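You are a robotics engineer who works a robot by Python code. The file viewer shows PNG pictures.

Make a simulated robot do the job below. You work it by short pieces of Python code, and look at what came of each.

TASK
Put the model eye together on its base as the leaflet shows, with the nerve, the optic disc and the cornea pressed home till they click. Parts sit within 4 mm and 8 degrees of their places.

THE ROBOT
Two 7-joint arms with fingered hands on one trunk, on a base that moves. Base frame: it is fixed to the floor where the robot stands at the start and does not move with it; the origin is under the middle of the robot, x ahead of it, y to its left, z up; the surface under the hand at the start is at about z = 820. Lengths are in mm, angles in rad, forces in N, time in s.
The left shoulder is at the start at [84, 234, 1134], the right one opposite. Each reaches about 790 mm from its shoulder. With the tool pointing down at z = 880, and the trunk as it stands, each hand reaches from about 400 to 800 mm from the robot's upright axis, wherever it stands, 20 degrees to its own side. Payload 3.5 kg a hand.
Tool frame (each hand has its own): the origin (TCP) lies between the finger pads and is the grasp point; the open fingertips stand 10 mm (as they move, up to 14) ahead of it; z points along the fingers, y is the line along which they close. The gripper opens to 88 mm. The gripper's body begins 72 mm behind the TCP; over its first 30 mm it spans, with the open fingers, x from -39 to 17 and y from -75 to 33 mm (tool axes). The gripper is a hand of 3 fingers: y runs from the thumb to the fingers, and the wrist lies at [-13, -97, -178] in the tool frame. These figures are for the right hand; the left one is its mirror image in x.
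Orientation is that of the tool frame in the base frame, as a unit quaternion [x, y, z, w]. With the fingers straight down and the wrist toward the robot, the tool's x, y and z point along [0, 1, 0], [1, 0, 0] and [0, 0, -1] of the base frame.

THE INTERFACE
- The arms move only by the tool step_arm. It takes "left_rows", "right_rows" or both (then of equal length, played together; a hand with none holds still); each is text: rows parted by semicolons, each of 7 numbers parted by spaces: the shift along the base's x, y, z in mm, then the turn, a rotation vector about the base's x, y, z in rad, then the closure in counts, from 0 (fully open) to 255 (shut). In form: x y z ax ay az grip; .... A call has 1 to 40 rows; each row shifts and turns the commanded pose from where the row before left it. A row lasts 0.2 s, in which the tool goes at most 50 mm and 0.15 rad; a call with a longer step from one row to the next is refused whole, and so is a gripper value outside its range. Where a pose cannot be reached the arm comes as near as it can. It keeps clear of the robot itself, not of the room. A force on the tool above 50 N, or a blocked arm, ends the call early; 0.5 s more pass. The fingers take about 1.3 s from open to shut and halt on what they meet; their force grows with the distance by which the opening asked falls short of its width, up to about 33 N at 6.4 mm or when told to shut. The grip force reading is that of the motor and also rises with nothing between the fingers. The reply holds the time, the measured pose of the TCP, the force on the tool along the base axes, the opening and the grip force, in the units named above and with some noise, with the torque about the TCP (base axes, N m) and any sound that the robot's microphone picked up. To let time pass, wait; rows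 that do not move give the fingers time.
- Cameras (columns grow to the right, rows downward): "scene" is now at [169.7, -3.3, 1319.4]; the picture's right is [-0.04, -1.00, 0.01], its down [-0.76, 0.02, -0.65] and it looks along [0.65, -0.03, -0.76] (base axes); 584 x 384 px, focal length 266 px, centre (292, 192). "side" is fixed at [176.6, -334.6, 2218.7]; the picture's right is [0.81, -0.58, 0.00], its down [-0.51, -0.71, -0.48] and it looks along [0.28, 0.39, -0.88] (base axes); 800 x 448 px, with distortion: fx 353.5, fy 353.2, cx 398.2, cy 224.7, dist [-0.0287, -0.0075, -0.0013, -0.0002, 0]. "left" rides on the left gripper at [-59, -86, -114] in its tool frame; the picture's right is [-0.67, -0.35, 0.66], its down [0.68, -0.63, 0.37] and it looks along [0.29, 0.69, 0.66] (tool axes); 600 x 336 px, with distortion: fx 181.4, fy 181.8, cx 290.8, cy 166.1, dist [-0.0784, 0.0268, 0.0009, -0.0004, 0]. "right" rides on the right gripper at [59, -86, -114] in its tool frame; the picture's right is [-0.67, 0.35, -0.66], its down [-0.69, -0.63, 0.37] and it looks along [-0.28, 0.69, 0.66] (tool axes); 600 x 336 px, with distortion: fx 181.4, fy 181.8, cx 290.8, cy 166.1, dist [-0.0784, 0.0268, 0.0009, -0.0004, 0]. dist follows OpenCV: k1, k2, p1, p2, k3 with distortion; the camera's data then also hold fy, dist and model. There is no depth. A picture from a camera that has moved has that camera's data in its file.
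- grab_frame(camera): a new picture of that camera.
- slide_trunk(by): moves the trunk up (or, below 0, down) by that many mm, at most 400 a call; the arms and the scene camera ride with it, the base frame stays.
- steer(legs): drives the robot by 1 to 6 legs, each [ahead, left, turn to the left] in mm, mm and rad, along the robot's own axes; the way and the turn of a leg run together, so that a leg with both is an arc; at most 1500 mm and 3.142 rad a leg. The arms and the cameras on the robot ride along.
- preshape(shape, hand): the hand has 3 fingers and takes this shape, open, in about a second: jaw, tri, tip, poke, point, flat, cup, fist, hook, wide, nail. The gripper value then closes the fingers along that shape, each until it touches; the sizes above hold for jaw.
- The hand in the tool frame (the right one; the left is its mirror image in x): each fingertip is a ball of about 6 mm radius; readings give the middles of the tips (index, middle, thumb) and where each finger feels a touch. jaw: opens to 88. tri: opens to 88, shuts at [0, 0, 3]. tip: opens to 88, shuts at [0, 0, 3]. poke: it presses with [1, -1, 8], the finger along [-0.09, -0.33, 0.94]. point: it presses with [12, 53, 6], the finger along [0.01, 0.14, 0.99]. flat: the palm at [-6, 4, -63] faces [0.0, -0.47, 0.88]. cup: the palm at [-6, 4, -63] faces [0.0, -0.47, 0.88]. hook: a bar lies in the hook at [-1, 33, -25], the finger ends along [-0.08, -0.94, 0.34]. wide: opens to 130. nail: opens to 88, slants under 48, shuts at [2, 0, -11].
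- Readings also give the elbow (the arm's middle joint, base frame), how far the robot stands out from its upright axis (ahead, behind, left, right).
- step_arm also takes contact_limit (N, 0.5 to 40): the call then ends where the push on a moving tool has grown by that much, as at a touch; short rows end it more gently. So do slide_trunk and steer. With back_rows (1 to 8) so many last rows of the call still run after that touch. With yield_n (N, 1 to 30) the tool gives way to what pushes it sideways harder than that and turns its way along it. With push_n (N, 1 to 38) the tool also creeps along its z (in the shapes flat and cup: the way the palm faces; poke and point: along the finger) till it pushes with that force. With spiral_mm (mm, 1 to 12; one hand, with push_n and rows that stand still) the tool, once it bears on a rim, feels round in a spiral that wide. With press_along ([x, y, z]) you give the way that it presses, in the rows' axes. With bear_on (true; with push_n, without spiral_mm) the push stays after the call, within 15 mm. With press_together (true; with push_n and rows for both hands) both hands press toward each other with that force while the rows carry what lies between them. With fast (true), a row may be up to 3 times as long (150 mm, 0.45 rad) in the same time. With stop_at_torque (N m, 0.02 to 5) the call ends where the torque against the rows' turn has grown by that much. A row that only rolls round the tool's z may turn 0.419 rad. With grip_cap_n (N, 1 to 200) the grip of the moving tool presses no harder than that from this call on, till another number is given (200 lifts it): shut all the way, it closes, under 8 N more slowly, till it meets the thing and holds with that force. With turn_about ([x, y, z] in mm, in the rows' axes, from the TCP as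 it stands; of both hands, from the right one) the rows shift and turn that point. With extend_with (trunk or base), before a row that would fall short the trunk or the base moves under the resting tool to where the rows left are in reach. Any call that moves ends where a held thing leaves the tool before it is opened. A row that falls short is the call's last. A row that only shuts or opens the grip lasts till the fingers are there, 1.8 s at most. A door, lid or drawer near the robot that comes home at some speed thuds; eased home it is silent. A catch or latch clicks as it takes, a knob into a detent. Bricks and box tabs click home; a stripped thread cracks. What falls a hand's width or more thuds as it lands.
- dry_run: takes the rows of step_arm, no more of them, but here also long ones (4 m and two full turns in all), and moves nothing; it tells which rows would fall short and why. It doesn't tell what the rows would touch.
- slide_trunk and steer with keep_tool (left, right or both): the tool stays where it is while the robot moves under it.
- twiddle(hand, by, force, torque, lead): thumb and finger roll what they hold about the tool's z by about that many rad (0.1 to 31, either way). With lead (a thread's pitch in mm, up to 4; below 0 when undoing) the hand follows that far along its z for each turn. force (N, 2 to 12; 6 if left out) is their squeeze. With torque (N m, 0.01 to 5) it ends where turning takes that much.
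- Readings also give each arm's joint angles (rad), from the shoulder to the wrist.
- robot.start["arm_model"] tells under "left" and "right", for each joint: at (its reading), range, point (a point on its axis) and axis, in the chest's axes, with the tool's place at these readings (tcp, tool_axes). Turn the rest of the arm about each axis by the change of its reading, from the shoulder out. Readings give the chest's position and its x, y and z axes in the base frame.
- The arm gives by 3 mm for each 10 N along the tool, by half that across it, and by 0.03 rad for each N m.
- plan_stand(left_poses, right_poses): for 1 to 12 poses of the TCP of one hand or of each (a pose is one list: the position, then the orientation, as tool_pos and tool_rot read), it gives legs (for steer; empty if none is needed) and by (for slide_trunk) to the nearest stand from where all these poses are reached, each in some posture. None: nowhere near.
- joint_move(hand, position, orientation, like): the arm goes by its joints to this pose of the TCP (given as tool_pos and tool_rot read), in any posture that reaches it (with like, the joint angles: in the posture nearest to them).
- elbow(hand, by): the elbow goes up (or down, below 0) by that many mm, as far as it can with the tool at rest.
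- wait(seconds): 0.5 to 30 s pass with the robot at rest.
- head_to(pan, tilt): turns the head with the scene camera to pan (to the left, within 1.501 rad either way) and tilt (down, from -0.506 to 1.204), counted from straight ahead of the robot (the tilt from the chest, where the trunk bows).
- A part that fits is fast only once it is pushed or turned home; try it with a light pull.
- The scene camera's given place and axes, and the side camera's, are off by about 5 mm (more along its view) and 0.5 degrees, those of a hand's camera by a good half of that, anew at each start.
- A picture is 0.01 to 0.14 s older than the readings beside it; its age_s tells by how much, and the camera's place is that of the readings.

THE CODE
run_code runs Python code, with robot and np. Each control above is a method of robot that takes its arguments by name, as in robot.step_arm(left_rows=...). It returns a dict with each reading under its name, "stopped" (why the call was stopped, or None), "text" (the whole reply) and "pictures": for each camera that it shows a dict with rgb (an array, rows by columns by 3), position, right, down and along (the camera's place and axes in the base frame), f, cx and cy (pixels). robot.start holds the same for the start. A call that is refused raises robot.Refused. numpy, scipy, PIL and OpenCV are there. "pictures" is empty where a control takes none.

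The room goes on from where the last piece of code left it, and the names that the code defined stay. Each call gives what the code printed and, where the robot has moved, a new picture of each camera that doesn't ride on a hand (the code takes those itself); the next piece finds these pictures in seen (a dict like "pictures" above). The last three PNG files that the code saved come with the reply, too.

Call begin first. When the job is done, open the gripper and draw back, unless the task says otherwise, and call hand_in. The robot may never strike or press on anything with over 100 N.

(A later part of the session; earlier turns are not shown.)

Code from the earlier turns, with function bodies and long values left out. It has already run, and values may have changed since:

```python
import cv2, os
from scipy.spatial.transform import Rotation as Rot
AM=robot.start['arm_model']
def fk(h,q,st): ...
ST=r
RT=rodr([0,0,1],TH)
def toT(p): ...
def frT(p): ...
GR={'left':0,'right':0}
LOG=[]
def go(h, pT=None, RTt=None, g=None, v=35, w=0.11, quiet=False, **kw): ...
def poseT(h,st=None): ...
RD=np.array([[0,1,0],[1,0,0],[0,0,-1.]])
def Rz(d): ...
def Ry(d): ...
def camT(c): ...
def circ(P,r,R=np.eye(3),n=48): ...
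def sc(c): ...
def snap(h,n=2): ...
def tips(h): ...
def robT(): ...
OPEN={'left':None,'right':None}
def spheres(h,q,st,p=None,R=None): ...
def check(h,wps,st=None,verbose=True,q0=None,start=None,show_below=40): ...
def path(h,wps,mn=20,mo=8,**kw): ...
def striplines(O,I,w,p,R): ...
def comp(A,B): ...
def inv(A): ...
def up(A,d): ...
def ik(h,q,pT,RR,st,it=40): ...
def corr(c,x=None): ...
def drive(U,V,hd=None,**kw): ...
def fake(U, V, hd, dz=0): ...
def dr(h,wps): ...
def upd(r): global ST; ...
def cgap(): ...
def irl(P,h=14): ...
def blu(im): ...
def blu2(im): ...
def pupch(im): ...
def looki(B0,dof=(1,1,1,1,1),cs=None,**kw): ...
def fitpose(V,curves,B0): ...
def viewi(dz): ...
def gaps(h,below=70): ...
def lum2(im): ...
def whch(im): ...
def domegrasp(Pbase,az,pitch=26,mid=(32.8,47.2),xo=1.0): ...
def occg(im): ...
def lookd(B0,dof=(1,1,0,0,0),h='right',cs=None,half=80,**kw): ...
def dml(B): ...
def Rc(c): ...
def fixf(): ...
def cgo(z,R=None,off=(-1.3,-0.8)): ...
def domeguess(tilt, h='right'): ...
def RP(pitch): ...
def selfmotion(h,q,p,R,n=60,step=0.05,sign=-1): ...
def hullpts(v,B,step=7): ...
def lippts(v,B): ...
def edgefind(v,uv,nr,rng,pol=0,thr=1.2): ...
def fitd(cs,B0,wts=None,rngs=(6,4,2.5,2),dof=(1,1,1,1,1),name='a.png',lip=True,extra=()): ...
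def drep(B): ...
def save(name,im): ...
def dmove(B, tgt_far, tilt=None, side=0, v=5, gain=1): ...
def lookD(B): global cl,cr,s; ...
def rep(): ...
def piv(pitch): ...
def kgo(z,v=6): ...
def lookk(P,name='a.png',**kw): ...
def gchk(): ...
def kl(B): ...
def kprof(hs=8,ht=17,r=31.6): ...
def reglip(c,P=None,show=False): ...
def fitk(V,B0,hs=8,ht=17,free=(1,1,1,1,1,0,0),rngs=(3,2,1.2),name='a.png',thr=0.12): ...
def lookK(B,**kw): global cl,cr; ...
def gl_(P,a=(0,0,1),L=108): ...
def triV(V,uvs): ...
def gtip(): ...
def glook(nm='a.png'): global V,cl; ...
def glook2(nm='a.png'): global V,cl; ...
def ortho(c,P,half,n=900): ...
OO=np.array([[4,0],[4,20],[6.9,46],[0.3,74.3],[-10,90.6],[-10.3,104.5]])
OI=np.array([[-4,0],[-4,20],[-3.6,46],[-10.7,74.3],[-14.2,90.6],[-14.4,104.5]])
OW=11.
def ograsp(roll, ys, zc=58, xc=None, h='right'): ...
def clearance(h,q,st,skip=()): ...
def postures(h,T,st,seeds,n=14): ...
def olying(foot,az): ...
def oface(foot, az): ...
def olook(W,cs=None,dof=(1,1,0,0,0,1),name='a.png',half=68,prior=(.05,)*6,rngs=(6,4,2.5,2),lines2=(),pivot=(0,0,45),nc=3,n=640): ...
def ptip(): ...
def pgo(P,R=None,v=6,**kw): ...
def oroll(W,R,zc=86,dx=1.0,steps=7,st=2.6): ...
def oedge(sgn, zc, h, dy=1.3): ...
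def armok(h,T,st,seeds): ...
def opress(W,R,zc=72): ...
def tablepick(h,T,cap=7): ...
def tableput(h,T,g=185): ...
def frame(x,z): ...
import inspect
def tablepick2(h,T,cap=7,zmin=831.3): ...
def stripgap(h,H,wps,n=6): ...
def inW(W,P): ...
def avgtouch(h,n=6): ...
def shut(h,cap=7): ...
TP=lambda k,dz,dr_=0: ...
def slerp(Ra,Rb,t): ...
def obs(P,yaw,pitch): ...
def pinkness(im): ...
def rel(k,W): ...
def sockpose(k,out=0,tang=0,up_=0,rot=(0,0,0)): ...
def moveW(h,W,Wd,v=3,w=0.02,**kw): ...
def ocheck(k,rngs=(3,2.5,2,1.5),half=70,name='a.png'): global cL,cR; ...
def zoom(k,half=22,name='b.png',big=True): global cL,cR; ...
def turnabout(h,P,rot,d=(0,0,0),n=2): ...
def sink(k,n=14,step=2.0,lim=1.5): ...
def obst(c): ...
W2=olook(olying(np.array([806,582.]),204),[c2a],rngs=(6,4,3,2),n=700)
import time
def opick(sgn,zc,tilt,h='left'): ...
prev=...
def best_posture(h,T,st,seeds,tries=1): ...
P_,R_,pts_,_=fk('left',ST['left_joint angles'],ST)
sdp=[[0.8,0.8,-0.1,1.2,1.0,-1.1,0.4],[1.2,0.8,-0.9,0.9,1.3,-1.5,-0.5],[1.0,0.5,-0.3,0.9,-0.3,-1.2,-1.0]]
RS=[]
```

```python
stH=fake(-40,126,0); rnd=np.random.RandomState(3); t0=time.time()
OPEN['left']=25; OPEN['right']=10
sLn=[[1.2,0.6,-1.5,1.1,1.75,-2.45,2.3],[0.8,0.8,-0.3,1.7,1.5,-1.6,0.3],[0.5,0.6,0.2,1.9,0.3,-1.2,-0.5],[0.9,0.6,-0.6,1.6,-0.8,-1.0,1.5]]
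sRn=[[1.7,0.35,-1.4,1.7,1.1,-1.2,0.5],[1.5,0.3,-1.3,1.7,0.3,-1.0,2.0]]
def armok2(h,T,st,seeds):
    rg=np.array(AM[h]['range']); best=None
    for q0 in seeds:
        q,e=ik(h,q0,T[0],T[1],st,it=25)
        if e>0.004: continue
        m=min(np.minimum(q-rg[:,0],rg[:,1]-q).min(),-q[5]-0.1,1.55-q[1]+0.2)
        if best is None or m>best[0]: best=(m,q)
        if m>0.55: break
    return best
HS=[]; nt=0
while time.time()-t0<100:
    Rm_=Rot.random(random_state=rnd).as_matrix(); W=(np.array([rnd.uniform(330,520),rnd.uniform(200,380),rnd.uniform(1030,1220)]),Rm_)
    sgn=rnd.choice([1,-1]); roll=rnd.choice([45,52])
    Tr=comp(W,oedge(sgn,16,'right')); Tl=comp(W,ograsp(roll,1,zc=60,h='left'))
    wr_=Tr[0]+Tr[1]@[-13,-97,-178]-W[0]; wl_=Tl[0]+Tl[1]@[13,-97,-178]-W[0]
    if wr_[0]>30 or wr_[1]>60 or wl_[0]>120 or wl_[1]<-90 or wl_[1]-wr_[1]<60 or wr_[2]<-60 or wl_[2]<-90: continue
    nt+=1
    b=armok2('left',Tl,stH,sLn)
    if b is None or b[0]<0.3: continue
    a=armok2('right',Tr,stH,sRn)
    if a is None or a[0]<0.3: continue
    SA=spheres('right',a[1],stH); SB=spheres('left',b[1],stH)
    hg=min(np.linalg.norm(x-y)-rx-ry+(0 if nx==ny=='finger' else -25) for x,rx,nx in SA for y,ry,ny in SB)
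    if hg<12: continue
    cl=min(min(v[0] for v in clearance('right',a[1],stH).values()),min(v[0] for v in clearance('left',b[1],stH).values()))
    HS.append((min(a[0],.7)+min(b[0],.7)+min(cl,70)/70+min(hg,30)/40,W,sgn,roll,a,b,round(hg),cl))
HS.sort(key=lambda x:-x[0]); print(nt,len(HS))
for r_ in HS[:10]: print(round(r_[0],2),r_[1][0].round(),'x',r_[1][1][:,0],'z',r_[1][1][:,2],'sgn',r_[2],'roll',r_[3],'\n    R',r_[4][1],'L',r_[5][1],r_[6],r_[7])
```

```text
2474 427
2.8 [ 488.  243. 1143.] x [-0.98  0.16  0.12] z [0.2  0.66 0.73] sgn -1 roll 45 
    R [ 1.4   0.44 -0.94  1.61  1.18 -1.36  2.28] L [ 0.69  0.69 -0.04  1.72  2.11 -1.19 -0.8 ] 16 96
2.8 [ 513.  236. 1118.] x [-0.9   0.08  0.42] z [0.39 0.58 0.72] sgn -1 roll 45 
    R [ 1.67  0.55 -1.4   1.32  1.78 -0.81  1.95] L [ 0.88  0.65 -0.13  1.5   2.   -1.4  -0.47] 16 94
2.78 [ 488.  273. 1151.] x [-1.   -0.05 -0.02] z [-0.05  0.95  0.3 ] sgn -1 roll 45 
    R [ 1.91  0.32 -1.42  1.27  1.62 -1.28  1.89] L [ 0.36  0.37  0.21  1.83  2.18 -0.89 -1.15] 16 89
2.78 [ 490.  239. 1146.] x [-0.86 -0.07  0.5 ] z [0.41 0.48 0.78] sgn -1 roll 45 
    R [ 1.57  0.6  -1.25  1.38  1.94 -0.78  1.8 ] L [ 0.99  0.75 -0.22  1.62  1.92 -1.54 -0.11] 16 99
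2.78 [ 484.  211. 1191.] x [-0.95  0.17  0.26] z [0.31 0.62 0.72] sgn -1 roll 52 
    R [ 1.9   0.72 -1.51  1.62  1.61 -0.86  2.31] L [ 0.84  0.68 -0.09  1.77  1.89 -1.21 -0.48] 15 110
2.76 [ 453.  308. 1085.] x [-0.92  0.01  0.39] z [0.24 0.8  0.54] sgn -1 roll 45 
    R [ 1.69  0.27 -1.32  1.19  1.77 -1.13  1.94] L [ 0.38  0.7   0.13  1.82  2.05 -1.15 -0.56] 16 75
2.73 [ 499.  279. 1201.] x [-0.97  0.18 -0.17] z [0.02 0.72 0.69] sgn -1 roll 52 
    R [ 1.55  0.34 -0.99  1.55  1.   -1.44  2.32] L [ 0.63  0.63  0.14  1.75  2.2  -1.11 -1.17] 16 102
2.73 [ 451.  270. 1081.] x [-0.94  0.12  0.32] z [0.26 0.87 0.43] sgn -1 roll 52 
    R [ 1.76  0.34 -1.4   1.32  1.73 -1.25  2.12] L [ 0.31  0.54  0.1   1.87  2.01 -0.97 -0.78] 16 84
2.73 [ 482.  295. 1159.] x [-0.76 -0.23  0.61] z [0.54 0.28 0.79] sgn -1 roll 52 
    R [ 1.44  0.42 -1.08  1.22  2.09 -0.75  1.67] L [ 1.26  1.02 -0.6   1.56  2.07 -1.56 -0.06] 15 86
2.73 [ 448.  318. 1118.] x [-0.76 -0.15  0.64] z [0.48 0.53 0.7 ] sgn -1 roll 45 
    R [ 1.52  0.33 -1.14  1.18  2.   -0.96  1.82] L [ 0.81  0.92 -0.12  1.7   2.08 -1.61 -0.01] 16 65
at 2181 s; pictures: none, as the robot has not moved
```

```python
H1=[r_ for r_ in HS if r_[2]==1]; print(len(H1))
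for r_ in H1[:12]: print(round(r_[0],2),r_[1][0].round(),'x',r_[1][1][:,0],'z',r_[1][1][:,2],'sgn',r_[2],'roll',r_[3],'\n    R',r_[4][1],'L',r_[5][1],r_[6],r_[7])
```

```text
58
2.44 [ 434.  278. 1212.] x [-0.76  0.43 -0.49] z [-0.25  0.51  0.82] sgn 1 roll 52 
    R [ 1.78  0.63 -1.31  1.6   2.29 -0.7  -2.04] L [ 0.57  0.69  0.21  1.95  2.4  -1.37 -1.47] 16 84
2.31 [ 420.  258. 1183.] x [-0.77  0.22 -0.59] z [-0.24  0.76  0.6 ] sgn 1 roll 45 
    R [ 1.89  0.56 -1.36  1.53  2.34 -1.07 -1.81] L [ 0.39  0.52  0.22  1.98  2.49 -1.26 -1.61] 16 119
2.31 [ 406.  250. 1135.] x [-0.79  0.09 -0.61] z [-0.35  0.75  0.56] sgn 1 roll 52 
    R [ 1.84  0.56 -1.43  1.58  2.36 -1.04 -1.98] L [ 0.13  0.32  0.18  2.11  2.38 -1.09 -1.94] 16 90
2.3 [ 440.  312. 1180.] x [ 0.38  0.24 -0.89] z [-0.53  0.85 -0.  ] sgn 1 roll 52 
    R [ 2.09  0.17 -1.85  1.75  0.69 -1.41 -0.51] L [ 1.28  1.16 -1.64  1.2  -1.83 -2.43  2.69] 16 80
2.22 [ 495.  205. 1176.] x [-0.68  0.62 -0.38] z [-0.08  0.46  0.88] sgn 1 roll 52 
    R [ 1.64  0.78 -1.34  1.62  2.27 -0.54 -2.08] L [ 0.87  0.59 -0.07  1.52  2.49 -1.55 -1.59] 16 92
2.18 [ 402.  276. 1178.] x [-0.05  0.64 -0.77] z [-0.84  0.38  0.38] sgn 1 roll 45 
    R [ 1.66  0.61 -1.66  2.03 -0.29 -0.77 -0.42] L [ 0.32  0.54  0.31  2.2   2.4  -1.66 -2.27] 17 68
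2.16 [ 362.  371. 1186.] x [-0.83 -0.06 -0.55] z [-0.39  0.77  0.5 ] sgn 1 roll 52 
    R [ 1.9   0.06 -1.07  1.03  2.41 -1.6  -1.76] L [ 0.06  0.34  0.6   2.2   2.53 -1.21 -1.6 ] 16 69
2.15 [ 500.  281. 1175.] x [-0.02  0.4  -0.91] z [-0.76  0.58  0.27] sgn 1 roll 52 
    R [ 1.86  0.54 -1.73  1.7   0.2  -0.48 -0.83] L [ 0.9   1.24 -1.01  1.56 -2.49 -1.38  2.55] 16 71
2.14 [ 489.  299. 1199.] x [-0.12  0.65 -0.75] z [-0.79  0.4   0.47] sgn 1 roll 45 
    R [ 2.18  0.37 -2.19  1.67 -0.57 -0.86  0.66] L [ 0.59  0.68  0.19  1.8   2.5  -1.69 -2.29] 16 69
2.11 [ 392.  365. 1210.] x [-0.54 -0.04 -0.84] z [-0.7   0.58  0.42] sgn 1 roll 52 
    R [ 2.17  0.34 -1.58  1.38  2.47 -0.83 -2.36] L [ 0.17  0.23  0.6   2.2   2.49 -1.33 -2.  ] 16 89
2.09 [ 401.  317. 1207.] x [-0.59  0.23 -0.77] z [-0.51  0.64  0.58] sgn 1 roll 52 
    R [ 2.22  0.51 -1.72  1.65  2.3  -0.46 -2.12] L [ 0.31  0.42  0.46  2.08  2.54 -1.43 -1.83] 17 116
2.07 [ 333.  212. 1041.] x [-0.52  0.83  0.19] z [ 0.17 -0.12  0.98] sgn 1 roll 45 
    R [ 1.46  0.69 -1.91  2.18 -0.77 -1.03  1.22] L [ 0.82  0.67 -0.36  1.91  2.52 -1.98 -0.91] 16 69
at 2181 s; pictures: none, as the robot has not moved
```

```python
def ray(c,u,v):
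    c=corr(c) if 'hand' in c else c
    K=np.array([[c['f'],0,c['cx']],[0,c.get('fy',c['f']),c['cy']],[0,0,1.]]); d=np.array(c.get('dist',[0]*5),float)
    x=cv2.undistortPoints(np.array([[[u,v]]],np.float64),K,d)[0,0]; r=np.array(c['right'])*x[0]+np.array(c['down'])*x[1]+np.array(c['along']); return np.array(c['position']),r/np.linalg.norm(r)
def meet(a,b):
    A=np.c_[a[1],-b[1]]; t=np.linalg.lstsq(A,b[0]-a[0],rcond=None)[0]; return (a[0]+t[0]*a[1]+b[0]+t[1]*b[1])/2,np.linalg.norm(a[0]+t[0]*a[1]-b[0]-t[1]*b[1])
sS=camT(seen['side']); sC=camT(seen['scene'])
for us,uc in [((322,297.5),(268,272)),((337,362),(388,315))]:
    print(meet(ray(sS,*us),ray(sC,*uc)))
for z in (150,250):
    for us in [(353,328),(370,375),(364,397)]:
        o,d=ray(sS,*us); print(z,(o+d*(z-o[2])/d[2]).round())
print(robT())
def pickT(W,tilt,dy,zc=62):
    T=comp(W,oedge(1,zc,'left')); c=T[0]+T[1]@[1.3,0,3]
    R=Rz(dy)@T[1]@Ry(tilt); return (c-R@[1.3,0,3]+[0,0,1],R)
print(pickT(W2,20,20))
for (U,V,H_,dz) in [(20,190,0,-100),(20,200,-6,-90),(10,200,-12,-70),(10,200,-12,-100),(0,200,-18,-60),(0,215,-18,-60)]:
    st=fake(U,V,H_,dz)
    for tilt,dy in ((20,20),(20,30),(25,20)):
        o=best_posture('left',pickT(W2,tilt,dy),st,sdp); print((U,V,H_,dz),tilt,dy,o[:1])
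```

```text
(array([130.65, 173.22, 983.78]), np.float64(4.6429506374875675))
(array([135.38, -39.8 , 940.  ]), np.float64(39.64343298467055))
150 [165. 234. 150.]
150 [183. -40. 150.]
150 [ 120. -134.  150.]
250 [170. 210. 250.]
250 [186. -51. 250.]
250 [ 127. -141.  250.]
[-29.82  62.     0.01]
(array([747.34, 558.99, 830.17]), array([[ 0.82,  0.5 ,  0.3 ],
       [ 0.47, -0.87,  0.17],
       [ 0.34,  0.  , -0.94]]))
(20, 190, 0, -100) 20 20 []
(20, 190, 0, -100) 20 30 []
(20, 190, 0, -100) 25 20 []
(20, 200, -6, -90) 20 20 []
(20, 200, -6, -90) 20 30 [(58, np.float64(0.54), array([ 1.06,  0.8 , -0.51,  0.58,  1.71, -1.01, -0.96]), {'counter': (58, 'fore')}, array([ 367.,  562., 1045.]))]
(20, 200, -6, -90) 25 20 [(54, np.float64(0.54), array([ 1.03,  0.78, -0.37,  0.57,  1.72, -1.07, -1.22]), {'counter': (54, 'fore')}, array([ 364.,  561., 1037.]))]
(10, 200, -12, -70) 20 20 []
(10, 200, -12, -70) 20 30 [(60, np.float64(0.49), array([ 0.96,  0.86, -0.47,  0.52,  1.77, -0.97, -1.05]), {}, array([ 371.,  551., 1060.]))]
(10, 200, -12, -70) 25 20 [(59, np.float64(0.47), array([ 0.93,  0.83, -0.27,  0.5 ,  1.73, -1.05, -1.31]), {'gland': (59, 'fore')}, array([ 369.,  549., 1052.]))]
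(10, 200, -12, -100) 20 20 [(55, np.float64(0.55), array([ 0.96,  0.89, -0.23,  0.59,  1.75, -1.22, -1.13]), {'counter': (55, 'fore')}, array([ 377.,  560., 1031.]))]
(10, 200, -12, -100) 20 30 [(51, np.float64(0.74), array([ 0.88,  0.9 , -0.23,  0.77,  1.58, -1.12, -0.84]), {'counter': (51, 'fore'), 'gland': (57, 'fore')}, array([ 363.,  572., 1016.]))]
(10, 200, -12, -100) 25 20 [(43, np.float64(0.73), array([ 0.87,  0.93, -0.29,  0.77,  1.73, -1.09, -1.1 ]), {'counter': (43, 'fore')}, array([ 359.,  579., 1019.]))]
(0, 200, -18, -60) 20 20 []
(0, 200, -18, -60) 20 30 [(62, np.float64(0.51), array([ 0.84,  0.96, -0.43,  0.54,  1.84, -0.94, -1.08]), {}, array([ 373.,  550., 1066.]))]
(0, 200, -18, -60) 25 20 [(61, np.float64(0.49), array([ 0.83,  0.96, -0.41,  0.52,  1.96, -0.97, -1.36]), {}, array([ 371.,  551., 1064.]))]
(0, 215, -18, -60) 20 20 [(67, np.float64(0.27), array([ 0.96,  0.89, -0.38,  0.3 ,  1.96, -1.1 , -1.38]), {}, array([ 393.,  535., 1079.]))]
(0, 215, -18, -60) 20 30 [(60, np.float64(0.59), array([ 0.79,  0.89, -0.18,  0.62,  1.58, -1.02, -0.98]), {}, array([ 368.,  559., 1049.]))]
(0, 215, -18, -60) 25 20 [(53, np.float64(0.57), array([ 0.78,  0.91, -0.22,  0.61,  1.74, -1.02, -1.26]), {'counter': (53, 'fore')}, array([ 366.,  564., 1050.]))]
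at 2181 s; pictures: none, as the robot has not moved
```

```python
OPEN['left']=None; OPEN['right']=None
p,R=poseT('right'); w_=[(p+[0,0,95],R)]; check('right',w_); assert dr('right',w_); path('right',w_,v=25); print(ST['right_joint angles'])
R2=Rz(-15)@Ry(-35)@RD
wl8=[(np.array([560,400,1130.]),slerp(poseT('left')[1],R2,.6)),(np.array([490,290,1180.]),R2)]
o=check('left',wl8,show_below=90); assert dr('left',wl8)
for w_ in wl8: path('left',[w_],mn=35,mo=35,v=22,w=0.08); print(ST['left_joint angles'],gaps('left',90),ST['stands out'])
```

```text
[ 406. -206. 1297.] ik 0.000 {} elb [  96. -446. 1349.] q [ 1.57  1.7  -0.88  2.06  2.12 -1.41  0.93]
every row is in reach
right T [ 404.42 -204.95 1295.4 ] F [0.04 0.22 0.7 ] open 13.9 gf 0.1 elb [  99. -447. 1350.]  ['stops so far: 1']
[1.559, 1.698, -0.869, 2.072, 2.112, -1.408, 0.944]
[ 560.  400. 1130.] ik 0.000 {} elb [ 160.  520. 1089.] q [ 0.57  0.89 -0.02  1.83  1.12 -1.25  0.62]
[ 490.  290. 1180.] ik 0.000 {} elb [ 171.  509. 1084.] q [ 0.6   0.85 -0.08  2.23  1.06 -1.48  0.96]
every row is in reach
left T [ 557.66  399.61 1130.5 ] F [-0.67  0.85  0.3 ] open 20.7 gf 0.1 elb [ 159.  520. 1087.]  ['stops so far: 1']
[0.565, 0.892, -0.01, 1.829, 1.117, -1.253, 0.616] {} [621.0, 248.0, 533.0, 579.0]
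left T [ 492.85  290.78 1178.4 ] F [-0.06  0.19 -0.1 ] open 20.7 gf 0.0 elb [ 171.  507. 1080.]  ['stops so far: 1']
[0.595, 0.836, -0.072, 2.218, 1.049, -1.47, 0.937] {} [553.0, 248.0, 520.0, 580.0]
at 2187 s; pictures: scene, side
```

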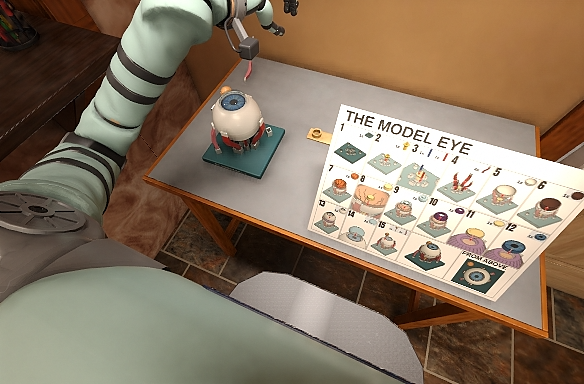

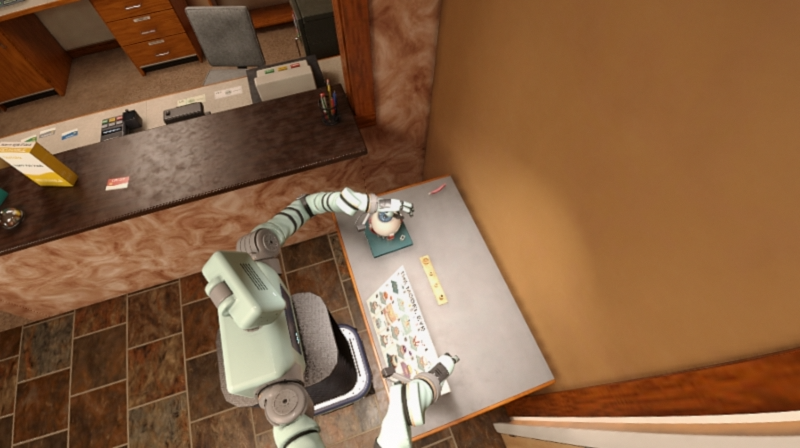

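```python
q=np.array(ST['left_joint angles']); Es=[e for s_ in (-1,1) for q_,e in selfmotion('left',q,*poseT('left'),n=40,step=0.1,sign=s_)]
print('max elbow V',max(e[1] for e in Es)); assert max(e[1] for e in Es)<575
upd(robot.slide_trunk(by=-90)); print(ST['stopped'],ST['chest position'],poseT('left')[0],poseT('right')[0],ST['left_joint angles'],toT(ST['left_elbow']),ST['stands out'],gaps('left',100),gaps('right',100))
for q_,e in selfmotion('left',np.array(ST['left_joint angles']),*poseT('left'),n=30,step=0.1,sign=-1)[::2]: print(q_,e.round())
```

```text
max elbow V 574.3837861755175
None [6.4, 64.7, 1140.5] [ 490.79  290.7  1091.1 ] [ 402.07 -205.12 1206.3 ] [0.651, 1.133, -0.133, 2.328, 1.056, -1.346, 1.155] [ 172.34  557.75 1041.5 ] [551.0, 248.0, 569.0, 585.0] {'counter': (72, 'upper')} {}
[ 0.65  1.07 -0.1   2.31  1.07 -1.39  1.11] [ 177.  547. 1026.]
[ 0.64  0.93 -0.03  2.31  1.1  -1.5   1.03] [186. 525. 997.]
[ 0.64  0.8   0.04  2.31  1.12 -1.61  0.96] [194. 499. 970.]
[ 0.65  0.66  0.1   2.31  1.13 -1.72  0.89] [203. 469. 947.]
[ 0.66  0.53  0.16  2.32  1.14 -1.82  0.82] [211. 435. 929.]
[ 0.69  0.39  0.23  2.32  1.14 -1.93  0.74] [219. 398. 916.]
[ 0.72  0.26  0.3   2.32  1.13 -2.03  0.67] [227. 359. 909.]
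[ 0.77  0.12  0.37  2.32  1.11 -2.12  0.58] [234. 320. 908.]
[ 0.82 -0.    0.45  2.33  1.08 -2.19  0.49] [240. 281. 914.]
[ 0.88 -0.12  0.54  2.33  1.04 -2.25  0.4 ] [244. 245. 924.]
[ 0.96 -0.22  0.64  2.33  0.99 -2.3   0.29] [248. 213. 939.]
[ 1.04 -0.31  0.74  2.34  0.94 -2.32  0.19] [251. 185. 956.]
at 2188 s; pictures: scene, side
```

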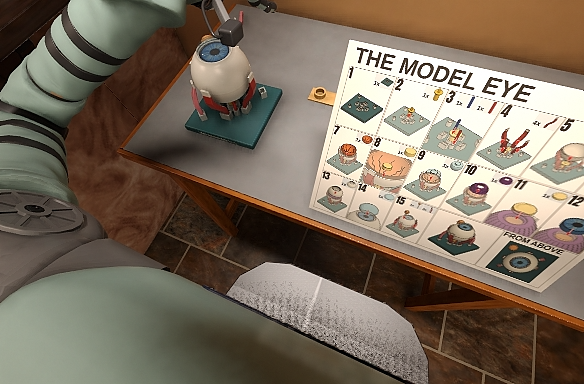

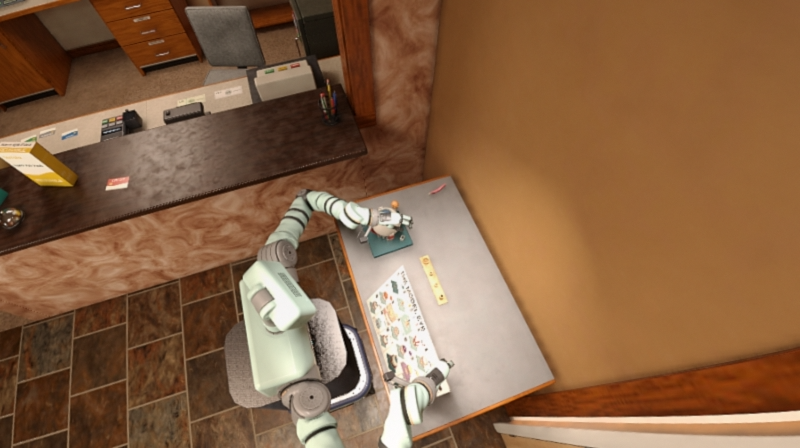

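```python
def moved(U,V,hd):
    # the present state carried rigidly to another stand
    u,v,a=robT(); Rr=RT@Rz(hd-a)@RT.T; st=dict(ST)
    st['chest position']=list(frT([U,V,0])+Rr@(np.array(ST['chest position'])-frT([u,v,0]))); st['chest axes']=(Rr@np.array(ST['chest axes']).T).T.tolist(); return st
def drivecheck(qs,stands,below=75):
    for s_ in stands:
        st=moved(*s_); print(s_,{h:{k:v for k,v in clearance(h,q,st).items() if v[0]<below} for h,q in qs.items()},toT(fk('left',qs['left'],st)[2][3]).round(),toT(fk('left',qs['left'],st)[0]).round())
STANDS=[(-30,62,-7),(-30,62,-14),(-20,110,-14),(-5,160,-14),(10,205,-14)]
for P,yaw,pt in [((640,420,1110),-20,30),((660,440,1080),-25,25),((660,400,1090),-25,25)]:
    T_=(np.array(P,float),Rz(yaw)@Ry(-pt)@RD); o=check('left',[T_],show_below=80)
    drivecheck({'left':o[0][2],'right':ST['right_joint angles']},STANDS[1::3]); print()
```

```text
[ 640.  420. 1110.] ik 0.000 {'counter': (68, 'upper')} elb [ 227.  534. 1085.] q [ 0.97  1.11 -0.22  1.42  1.58 -1.08  0.21]
(-30, 62, -14) {'left': {}, 'right': {}} [ 334.  457. 1085.] [ 703.  248. 1112.]
(10, 205, -14) {'left': {'counter': (28, 'upper')}, 'right': {}} [ 374.  600. 1085.] [ 743.  391. 1112.]

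[ 660.  440. 1080.] ik 0.000 {'counter': (67, 'upper')} elb [ 250.  515. 1090.] q [ 1.07  1.04 -0.25  1.16  1.75 -1.18 -0.06]
(-30, 62, -14) {'left': {'eye': (68, 'fore')}, 'right': {}} [ 351.  434. 1090.] [ 728.  263. 1082.]
(10, 205, -14) {'left': {'counter': (51, 'upper')}, 'right': {}} [ 391.  577. 1090.] [ 768.  406. 1082.]

[ 660.  400. 1090.] ik 0.000 {'counter': (71, 'upper')} elb [ 256.  509. 1090.] q [ 1.09  1.02 -0.29  1.26  1.66 -1.17  0.08]
(-30, 62, -14) {'left': {'eye': (69, 'upper')}, 'right': {}} [ 356.  427. 1090.] [ 718.  224. 1092.]
(10, 205, -14) {'left': {'counter': (58, 'upper')}, 'right': {}} [ 396.  570. 1090.] [ 758.  367. 1092.]
at 2188 s; pictures: none, as the robot has not moved
```

```python
T_=(np.array([660,400,1095.]),Rz(-25)@Ry(-25)@RD); p,R=poseT('left')
for t in (0.5,1):
    path('left',[(p+(T_[0]-p)*t+[0,0,15*(t<1)],slerp(R,T_[1],t))],mn=35,mo=35,v=20,w=0.08); print(ST['left_joint angles'],gaps('left',90))
upd(robot.elbow(hand='left',by=-20)); print(ST['left_joint angles'],toT(ST['left_elbow']),gaps('left',90),ST['stands out'])
drivecheck({h:ST[h+'_joint angles'] for h in ('left','right')},STANDS)
```

```text
left T [ 575.22  345.98 1108.6 ] F [ 0.78 -0.19  0.1 ] open 20.7 gf 0.1 elb [ 202.  549. 1078.]  ['stops so far: 1']
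[0.84, 1.168, -0.201, 1.862, 1.37, -1.133, 0.656] {'counter': (78, 'upper')}
left T [ 660.5   399.44 1092.4 ] F [-0.74  0.41 -0.6 ] open 20.7 gf 0.1 elb [ 259.  505. 1090.]  ['stops so far: 1']
[1.098, 1.019, -0.288, 1.257, 1.663, -1.182, 0.084] {}
[1.07, 0.902, -0.099, 1.257, 1.566, -1.326, 0.091] [ 267.28  488.75 1071.4 ] {} [729.0, 248.0, 500.0, 585.0]
(-30, 62, -7) {'left': {}, 'right': {}} [ 318.  449. 1069.] [ 693.  310. 1097.]
(-30, 62, -14) {'left': {'mS': (66, 'upper'), 'eye': (50, 'upper')}, 'right': {}} [ 362.  403. 1069.] [ 718.  220. 1097.]
(-20, 110, -14) {'left': {'mS': (68, 'upper'), 'eye': (47, 'upper'), 'poSW': (74, 'upper')}, 'right': {}} [ 372.  451. 1069.] [ 728.  268. 1097.]
(-5, 160, -14) {'left': {'eye': (60, 'upper')}, 'right': {}} [ 387.  501. 1069.] [ 743.  318. 1097.]
(10, 205, -14) {'left': {}, 'right': {}} [ 402.  546. 1069.] [ 758.  363. 1097.]
at 2193 s; pictures: scene, side
```

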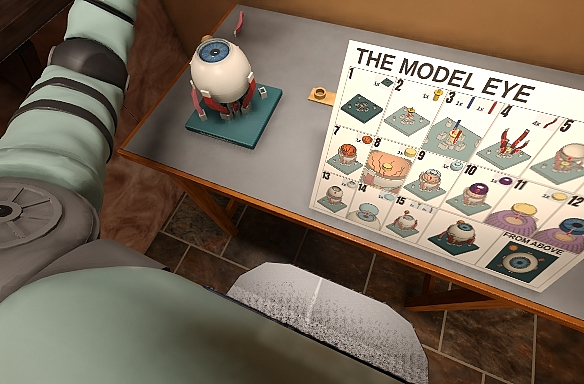

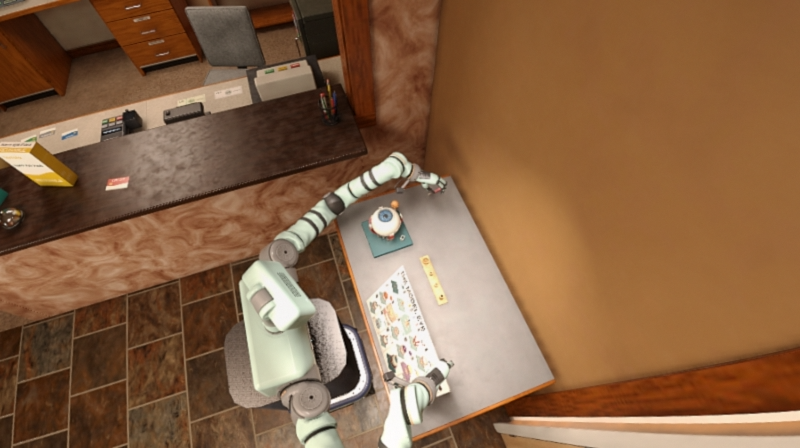

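```python
SS=[(-30,110,0),(-30,110,-7),(-25,165,-7),(-25,165,-14),(-15,200,-14)]
drivecheck({h:ST[h+'_joint angles'] for h in ('left','right')},SS,below=80)
for s_ in SS[1::2]+[SS[-1]]:
    drive(*s_); print(gaps('left',85),gaps('right',85),toT(ST['left_elbow']),ST['chest position'][2]); assert not ST['stopped'] and not gaps('left',45)
```

```text
(-30, 110, 0) {'left': {}, 'right': {}} [ 268.  536. 1069.] [ 657.  444. 1097.]
(-30, 110, -7) {'left': {}, 'right': {}} [ 318.  497. 1069.] [ 693.  358. 1097.]
(-25, 165, -7) {'left': {'counter': (76, 'upper')}, 'right': {}} [ 323.  552. 1069.] [ 698.  413. 1097.]
(-25, 165, -14) {'left': {'eye': (72, 'upper')}, 'right': {}} [ 367.  506. 1069.] [ 723.  323. 1097.]
(-15, 200, -14) {'left': {}, 'right': {}} [ 377.  541. 1069.] [ 733.  358. 1097.]
robot [-31.74 114.91  -7.09]  ['stops so far: 1']
{} {} [ 317.66  498.57 1072.6 ] 1140.7
robot [-23.62 164.21 -13.79]  ['stops so far: 1']
{'eye': (72, 'upper'), 'poSW': (83, 'upper')} {} [ 369.2   504.78 1071.7 ] 1141.5
robot [-14.87 202.12 -13.74]  ['stops so far: 1']
{'counter': (82, 'upper')} {} [ 374.28  542.76 1069.5 ] 1141.5
at 2198 s; pictures: scene, side
```

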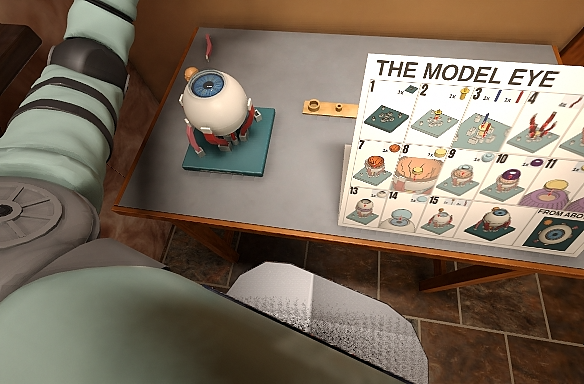

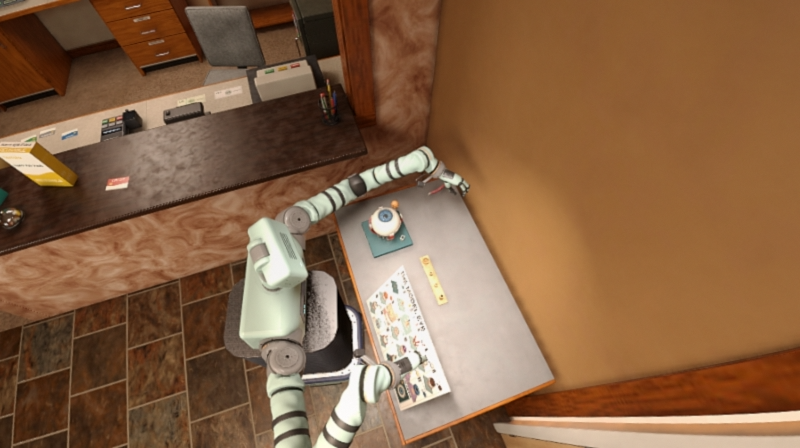

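```python
drive(10,203,None); print(gaps('left',85),gaps('right',85),toT(ST['left_elbow']))
OPEN['left']=30
for tilt,dy in ((20,20),(20,30),(15,30)):
    TK=pickT(W2,tilt,dy); p,R=poseT('left')
    wl9=[(np.array([765,460,1050.]),slerp(R,TK[1],.5)),(TK[0]+[10,-10,130],TK[1]),up(TK,50),up(TK,5)]
    print(tilt,dy); o=check('left',wl9,show_below=75); dr('left',wl9)
```

```text
robot [ 12.51 202.58 -13.91]  ['stops so far: 1']
{'mW': (81, 'upper'), 'eye': (78, 'upper')} {} [ 398.87  541.76 1065.9 ]
20 20
[ 765.  460. 1050.] ik 0.000 {'counter': (65, 'upper')} elb [ 397.  563. 1083.] q [ 1.07  0.99 -0.08  1.03  1.73 -1.52 -0.32]
[757. 549. 960.] ik 0.002 {'counter': (50, 'fore')} elb [ 386.  575. 1069.] q [ 0.99  1.   -0.07  0.85  1.7  -1.54 -0.76]
[747. 559. 880.] ik 0.002 {'counter': (44, 'fore'), 'ftable': (49, 'finger')} elb [ 370.  577. 1031.] q [ 0.85  0.94 -0.04  0.83  1.66 -1.39 -0.92]
[747. 559. 835.] ik 0.002 {'counter': (46, 'fore'), 'table': (58, 'knuckle'), 'gland': (62, 'fore'), 'mW': (58, 'fore'), 'eye': (72, 'fore'), 'poSW': (74, 'upper'), 'ftable': (4, 'finger')} elb [ 372.  564. 1018.] q [ 0.84  0.88 -0.04  0.72  1.63 -1.3  -1.05]
every row is in reach
20 30
[ 765.  460. 1050.] ik 0.002 {'counter': (61, 'upper')} elb [ 394.  567. 1081.] q [ 1.05  1.   -0.1   1.09  1.66 -1.48 -0.2 ]
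[758. 549. 960.] ik 0.002 {'counter': (44, 'upper')} elb [ 377.  584. 1061.] q [ 0.93  1.02 -0.11  0.98  1.59 -1.45 -0.53]
[748. 559. 880.] ik 0.001 {'counter': (41, 'upper'), 'ftable': (49, 'finger')} elb [ 359.  586. 1024.] q [ 0.79  0.96 -0.08  0.96  1.53 -1.28 -0.67]
[748. 559. 835.] ik 0.002 {'counter': (44, 'fore'), 'table': (58, 'knuckle'), 'gland': (57, 'fore'), 'mW': (60, 'fore'), 'ftable': (4, 'finger')} elb [ 358.  575. 1008.] q [ 0.77  0.9  -0.08  0.88  1.5  -1.18 -0.79]
every row is in reach
15 30
[ 765.  460. 1050.] ik 0.000 {'counter': (65, 'upper')} elb [ 397.  563. 1085.] q [ 1.08  0.99 -0.1   1.04  1.69 -1.51 -0.2 ]
[758. 549. 960.] ik 0.002 {'counter': (53, 'fore')} elb [ 388.  573. 1073.] q [ 1.01  1.01 -0.11  0.85  1.65 -1.52 -0.55]
[748. 559. 880.] ik 0.001 {'counter': (47, 'fore'), 'ftable': (49, 'finger')} elb [ 372.  576. 1035.] q [ 0.86  0.95 -0.09  0.83  1.61 -1.36 -0.69]
[748. 559. 835.] ik 0.002 {'counter': (49, 'fore'), 'table': (60, 'knuckle'), 'gland': (60, 'fore'), 'mW': (59, 'fore'), 'eye': (72, 'fore'), 'ftable': (4, 'finger')} elb [ 373.  565. 1021.] q [ 0.85  0.89 -0.08  0.73  1.58 -1.26 -0.82]
every row is in reach
at 2200 s; pictures: scene, side
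```

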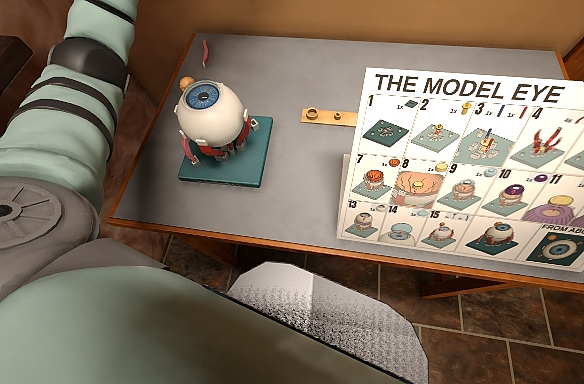

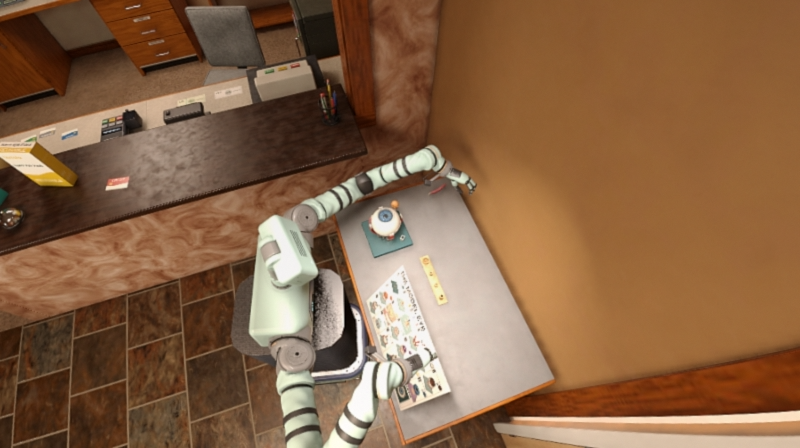

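```python
for tilt,dy in ((12,20),(15,15),(10,25),(14,22)):
    TK=pickT(W2,tilt,dy); p,R=poseT('left')
    wl9=[(np.array([770,460,1050.]),slerp(R,TK[1],.5)),(TK[0]+[20,-15,130],TK[1]),(TK[0]+[8,-4,50],TK[1]),up(TK,0)]
    print(tilt,dy); o=check('left',wl9,verbose=False); print([(round(e,3),min(v[0] for k,v in b.items() if k not in('ftable','table'))) for e,b,q in o],o[-1][2]); dr('left',wl9)
def creep(h,T,n,mn=38,v=15,w=0.06,**kw):
    p,R=poseT(h)
    for t in np.linspace(0,1,n+1)[1:]:
        r=go(h,p+(T[0]-p)*t,slerp(R,T[1],t),v=v,w=w,quiet=True,**kw); g=gaps(h,80); print(poseT(h)[0].round(),np.round(ST[h+'_joint angles'],2),toT(ST[h+'_elbow']).round(),g,ST['chest position'][2])
        assert not r['stopped'] and all(x[0]>=mn for k,x in g.items() if k not in ('table','ftable')), 'stop'
creep('left',wl9[0],2); creep('left',wl9[1],3)
```

```text
12 20
[(np.float64(0.0), 74), (np.float64(0.002), 75), (np.float64(0.002), 79), (np.float64(0.01), 63)] [ 1.11  0.86 -0.1   0.24  1.7  -1.38 -1.22]
left hand would fall short: row 4 (row 4: the arm is stretched; short by 25.0 mm and 0.0 rad; the last pose is in reach with the trunk moved by -100.0 mm; with extend_with the robot looks for a place from which the rows are in reach)
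15 15
[(np.float64(0.0), 76), (np.float64(0.001), 77), (np.float64(0.002), 75), (np.float64(0.006), 64)] [ 1.13  0.86 -0.09  0.19  1.72 -1.39 -1.36]
left hand would fall short: row 4 (row 4: the arm is stretched; short by 17.0 mm and 0.0 rad; the last pose is in reach with the trunk moved by -100.0 mm; with extend_with the robot looks for a place from which the rows are in reach)
10 25
[(np.float64(0.0), 73), (np.float64(0.001), 73), (np.float64(0.002), 76), (np.float64(0.002), 62)] [ 1.12  0.86 -0.1   0.24  1.68 -1.35 -1.13]
every row is in reach
14 22
[(np.float64(0.0), 74), (np.float64(0.0), 74), (np.float64(0.002), 65), (np.float64(0.002), 58)] [ 0.98  0.87 -0.08  0.49  1.68 -1.35 -1.08]
every row is in reach
[ 765.  412. 1072.] [ 1.09  0.95 -0.09  1.12  1.68 -1.44 -0.11] [ 399.  551. 1080.] {'counter': (76, 'upper')} 1141.2
[ 770.  459. 1048.] [ 1.14  0.96 -0.09  0.92  1.74 -1.54 -0.34] [ 403.  550. 1094.] {'counter': (78, 'upper'), 'bwall': (77, 'finger')} 1141.2
[ 770.  486. 1019.] [ 1.14  0.97 -0.1   0.82  1.74 -1.57 -0.48] [ 403.  550. 1094.] {'counter': (77, 'upper'), 'bwall': (78, 'finger')} 1141.2
[767. 517. 992.] [ 1.14  0.97 -0.1   0.71  1.73 -1.6  -0.62] [ 405.  549. 1096.] {'counter': (75, 'fore')} 1141.2
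[768. 544. 960.] [ 1.2   0.95 -0.12  0.51  1.68 -1.58 -0.83] [ 411.  541. 1106.] {} 1141.2
at 2206 s; pictures: scene, side
```

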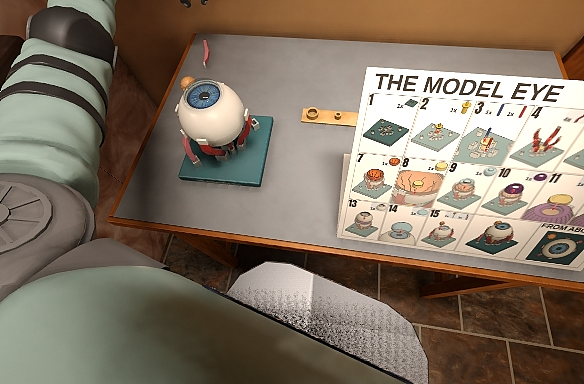

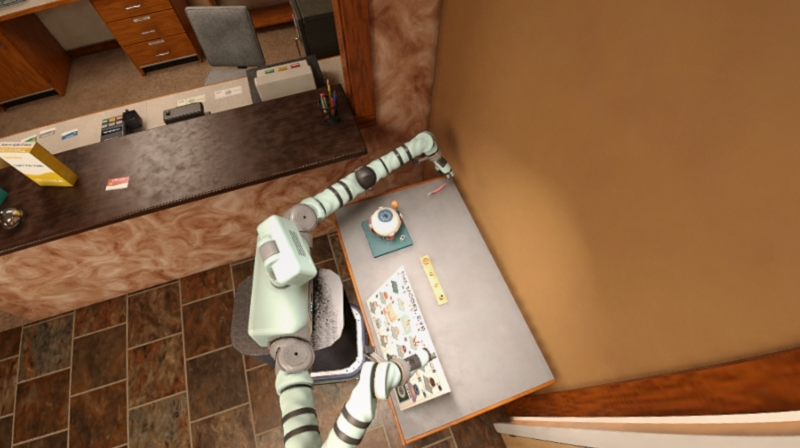

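```python
GR['left']=160; TK=pickT(W2,15,24)
creep('left',(TK[0]+[3,-2,38],TK[1]),4,v=10)
c2b=snap('left',3)
W2b=olook(W2,[c2b],rngs=(5,4,3,2),n=800,lines2=[circ(t,6) for t in tips('left')]); print(W2[0])
```

```text
[764. 547. 937.] [ 1.11  0.95 -0.11  0.59  1.68 -1.53 -0.83] [ 404.  550. 1086.] {'counter': (70, 'fore')} 1141.2
[759. 551. 912.] [ 1.06  0.94 -0.09  0.6   1.67 -1.49 -0.86] [ 396.  551. 1075.] {'counter': (66, 'fore')} 1141.2
[754. 553. 892.] [ 0.99  0.93 -0.08  0.65  1.66 -1.44 -0.86] [ 391.  557. 1056.] {'counter': (60, 'fore')} 1141.2
[752. 558. 869.] [ 0.95  0.91 -0.08  0.65  1.64 -1.38 -0.9 ] [ 386.  558. 1045.] {'counter': (58, 'fore'), 'gland': (75, 'fore'), 'mW': (75, 'fore')} 1141.2
edge fit: n [41] median px 0.1 grow [0.]
foot [808.67 581.53 825.5 ] az 204.6 x [ 0.42 -0.91  0.  ] y [0. 0. 1.]
[807.09 582.66 825.5 ]
at 2211 s; pictures: scene, side, a.png
```

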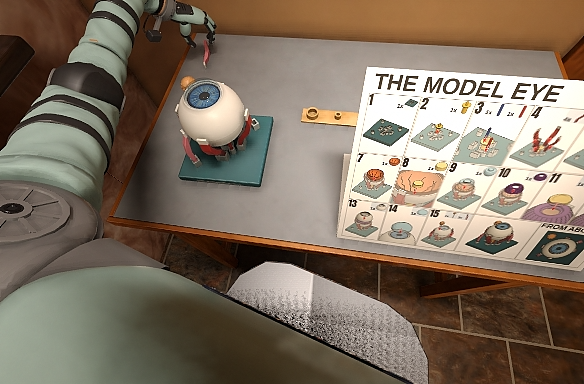

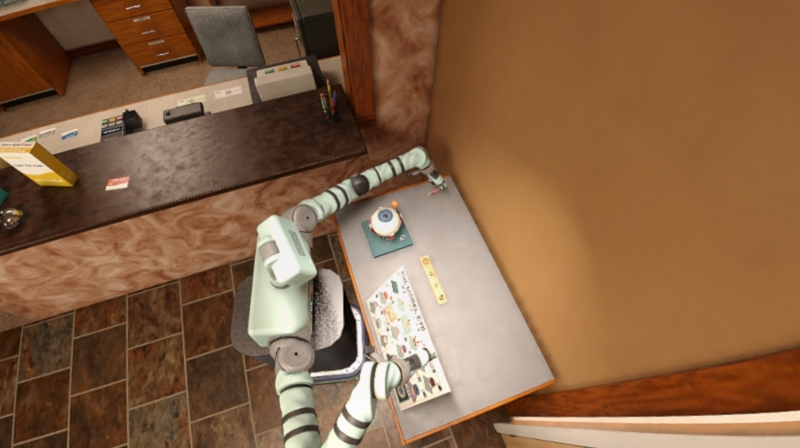

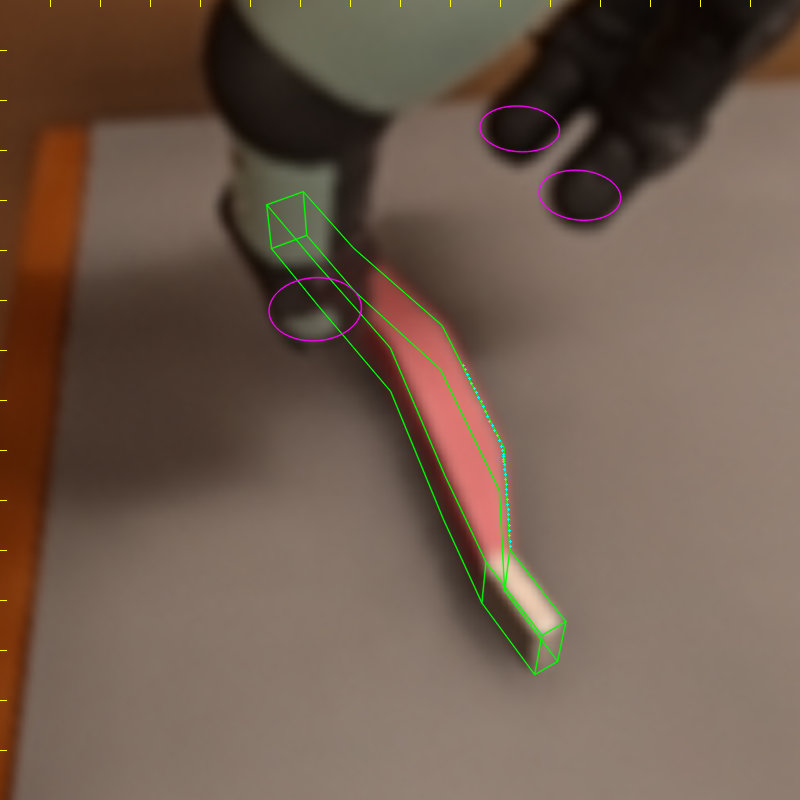

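```python
TK=pickT(W2b,15,24,zc=60); print(TK[0]); assert dr('left',[up(TK,0)])
creep('left',up(TK,15),1,v=6,contact_limit=2.5)
tablepick2('left',TK,zmin=832.0)
print(gaps('left',80))
c2c=snap('left',3)
Wg=comp(poseT('left'),inv(opick(1,60,15)))
W2c=olook(Wg,[c2c],dof=(1,)*6,prior=(.1,)*6,rngs=(6,4,3,2),n=800,lines2=striplines(OO,OI,OW,*Wg))
```

```text
[751.75 556.93 830.36]
every row is in reach
[751. 557. 846.] [ 0.94  0.88 -0.07  0.6   1.63 -1.33 -0.96] [ 386.  553. 1036.] {'counter': (61, 'fore'), 'table': (73, 'knuckle'), 'gland': (65, 'fore'), 'mW': (65, 'fore'), 'eye': (73, 'upper'), 'poSW': (77, 'upper')} 1141.2
touch [751.27 556.04 830.9 ] [0.78 0.47 2.8 ]
at [ 0.91 -0.28  2.14] [-0.76  0.09  1.14] [[-9.0, 23.6, 10.1], None, None]
4.0 6.9 [[-4.6, 8.5, 4.2], [9.3, 9.5, 4.1], [-0.8, -9.3, 2.8]] [[-4.3, 6.4, 5.1], [8.6, 4.6, 2.3], [0.6, -6.1, 3.3]]
4.3 7.2 [[-4.9, 9.2, 3.3], [9.3, 9.5, 4.1], [-0.8, -9.3, 2.8]] [[-5.1, 5.4, 2.5], [8.7, 3.8, 4.3], [-0.1, -5.8, 2.9]]
{'counter': (64, 'fore'), 'table': (67, 'knuckle'), 'gland': (61, 'fore'), 'mW': (61, 'fore'), 'eye': (70, 'fore'), 'poSW': (74, 'upper')}
edge fit: n [52] median px 0.1 grow [-0.25]
foot [791.34 600.31 835.09] az 231.0 x [ 0.78 -0.62 -0.11] y [ 0.06 -0.1   0.99]
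at 2220 s; pictures: scene, side, a.png
```

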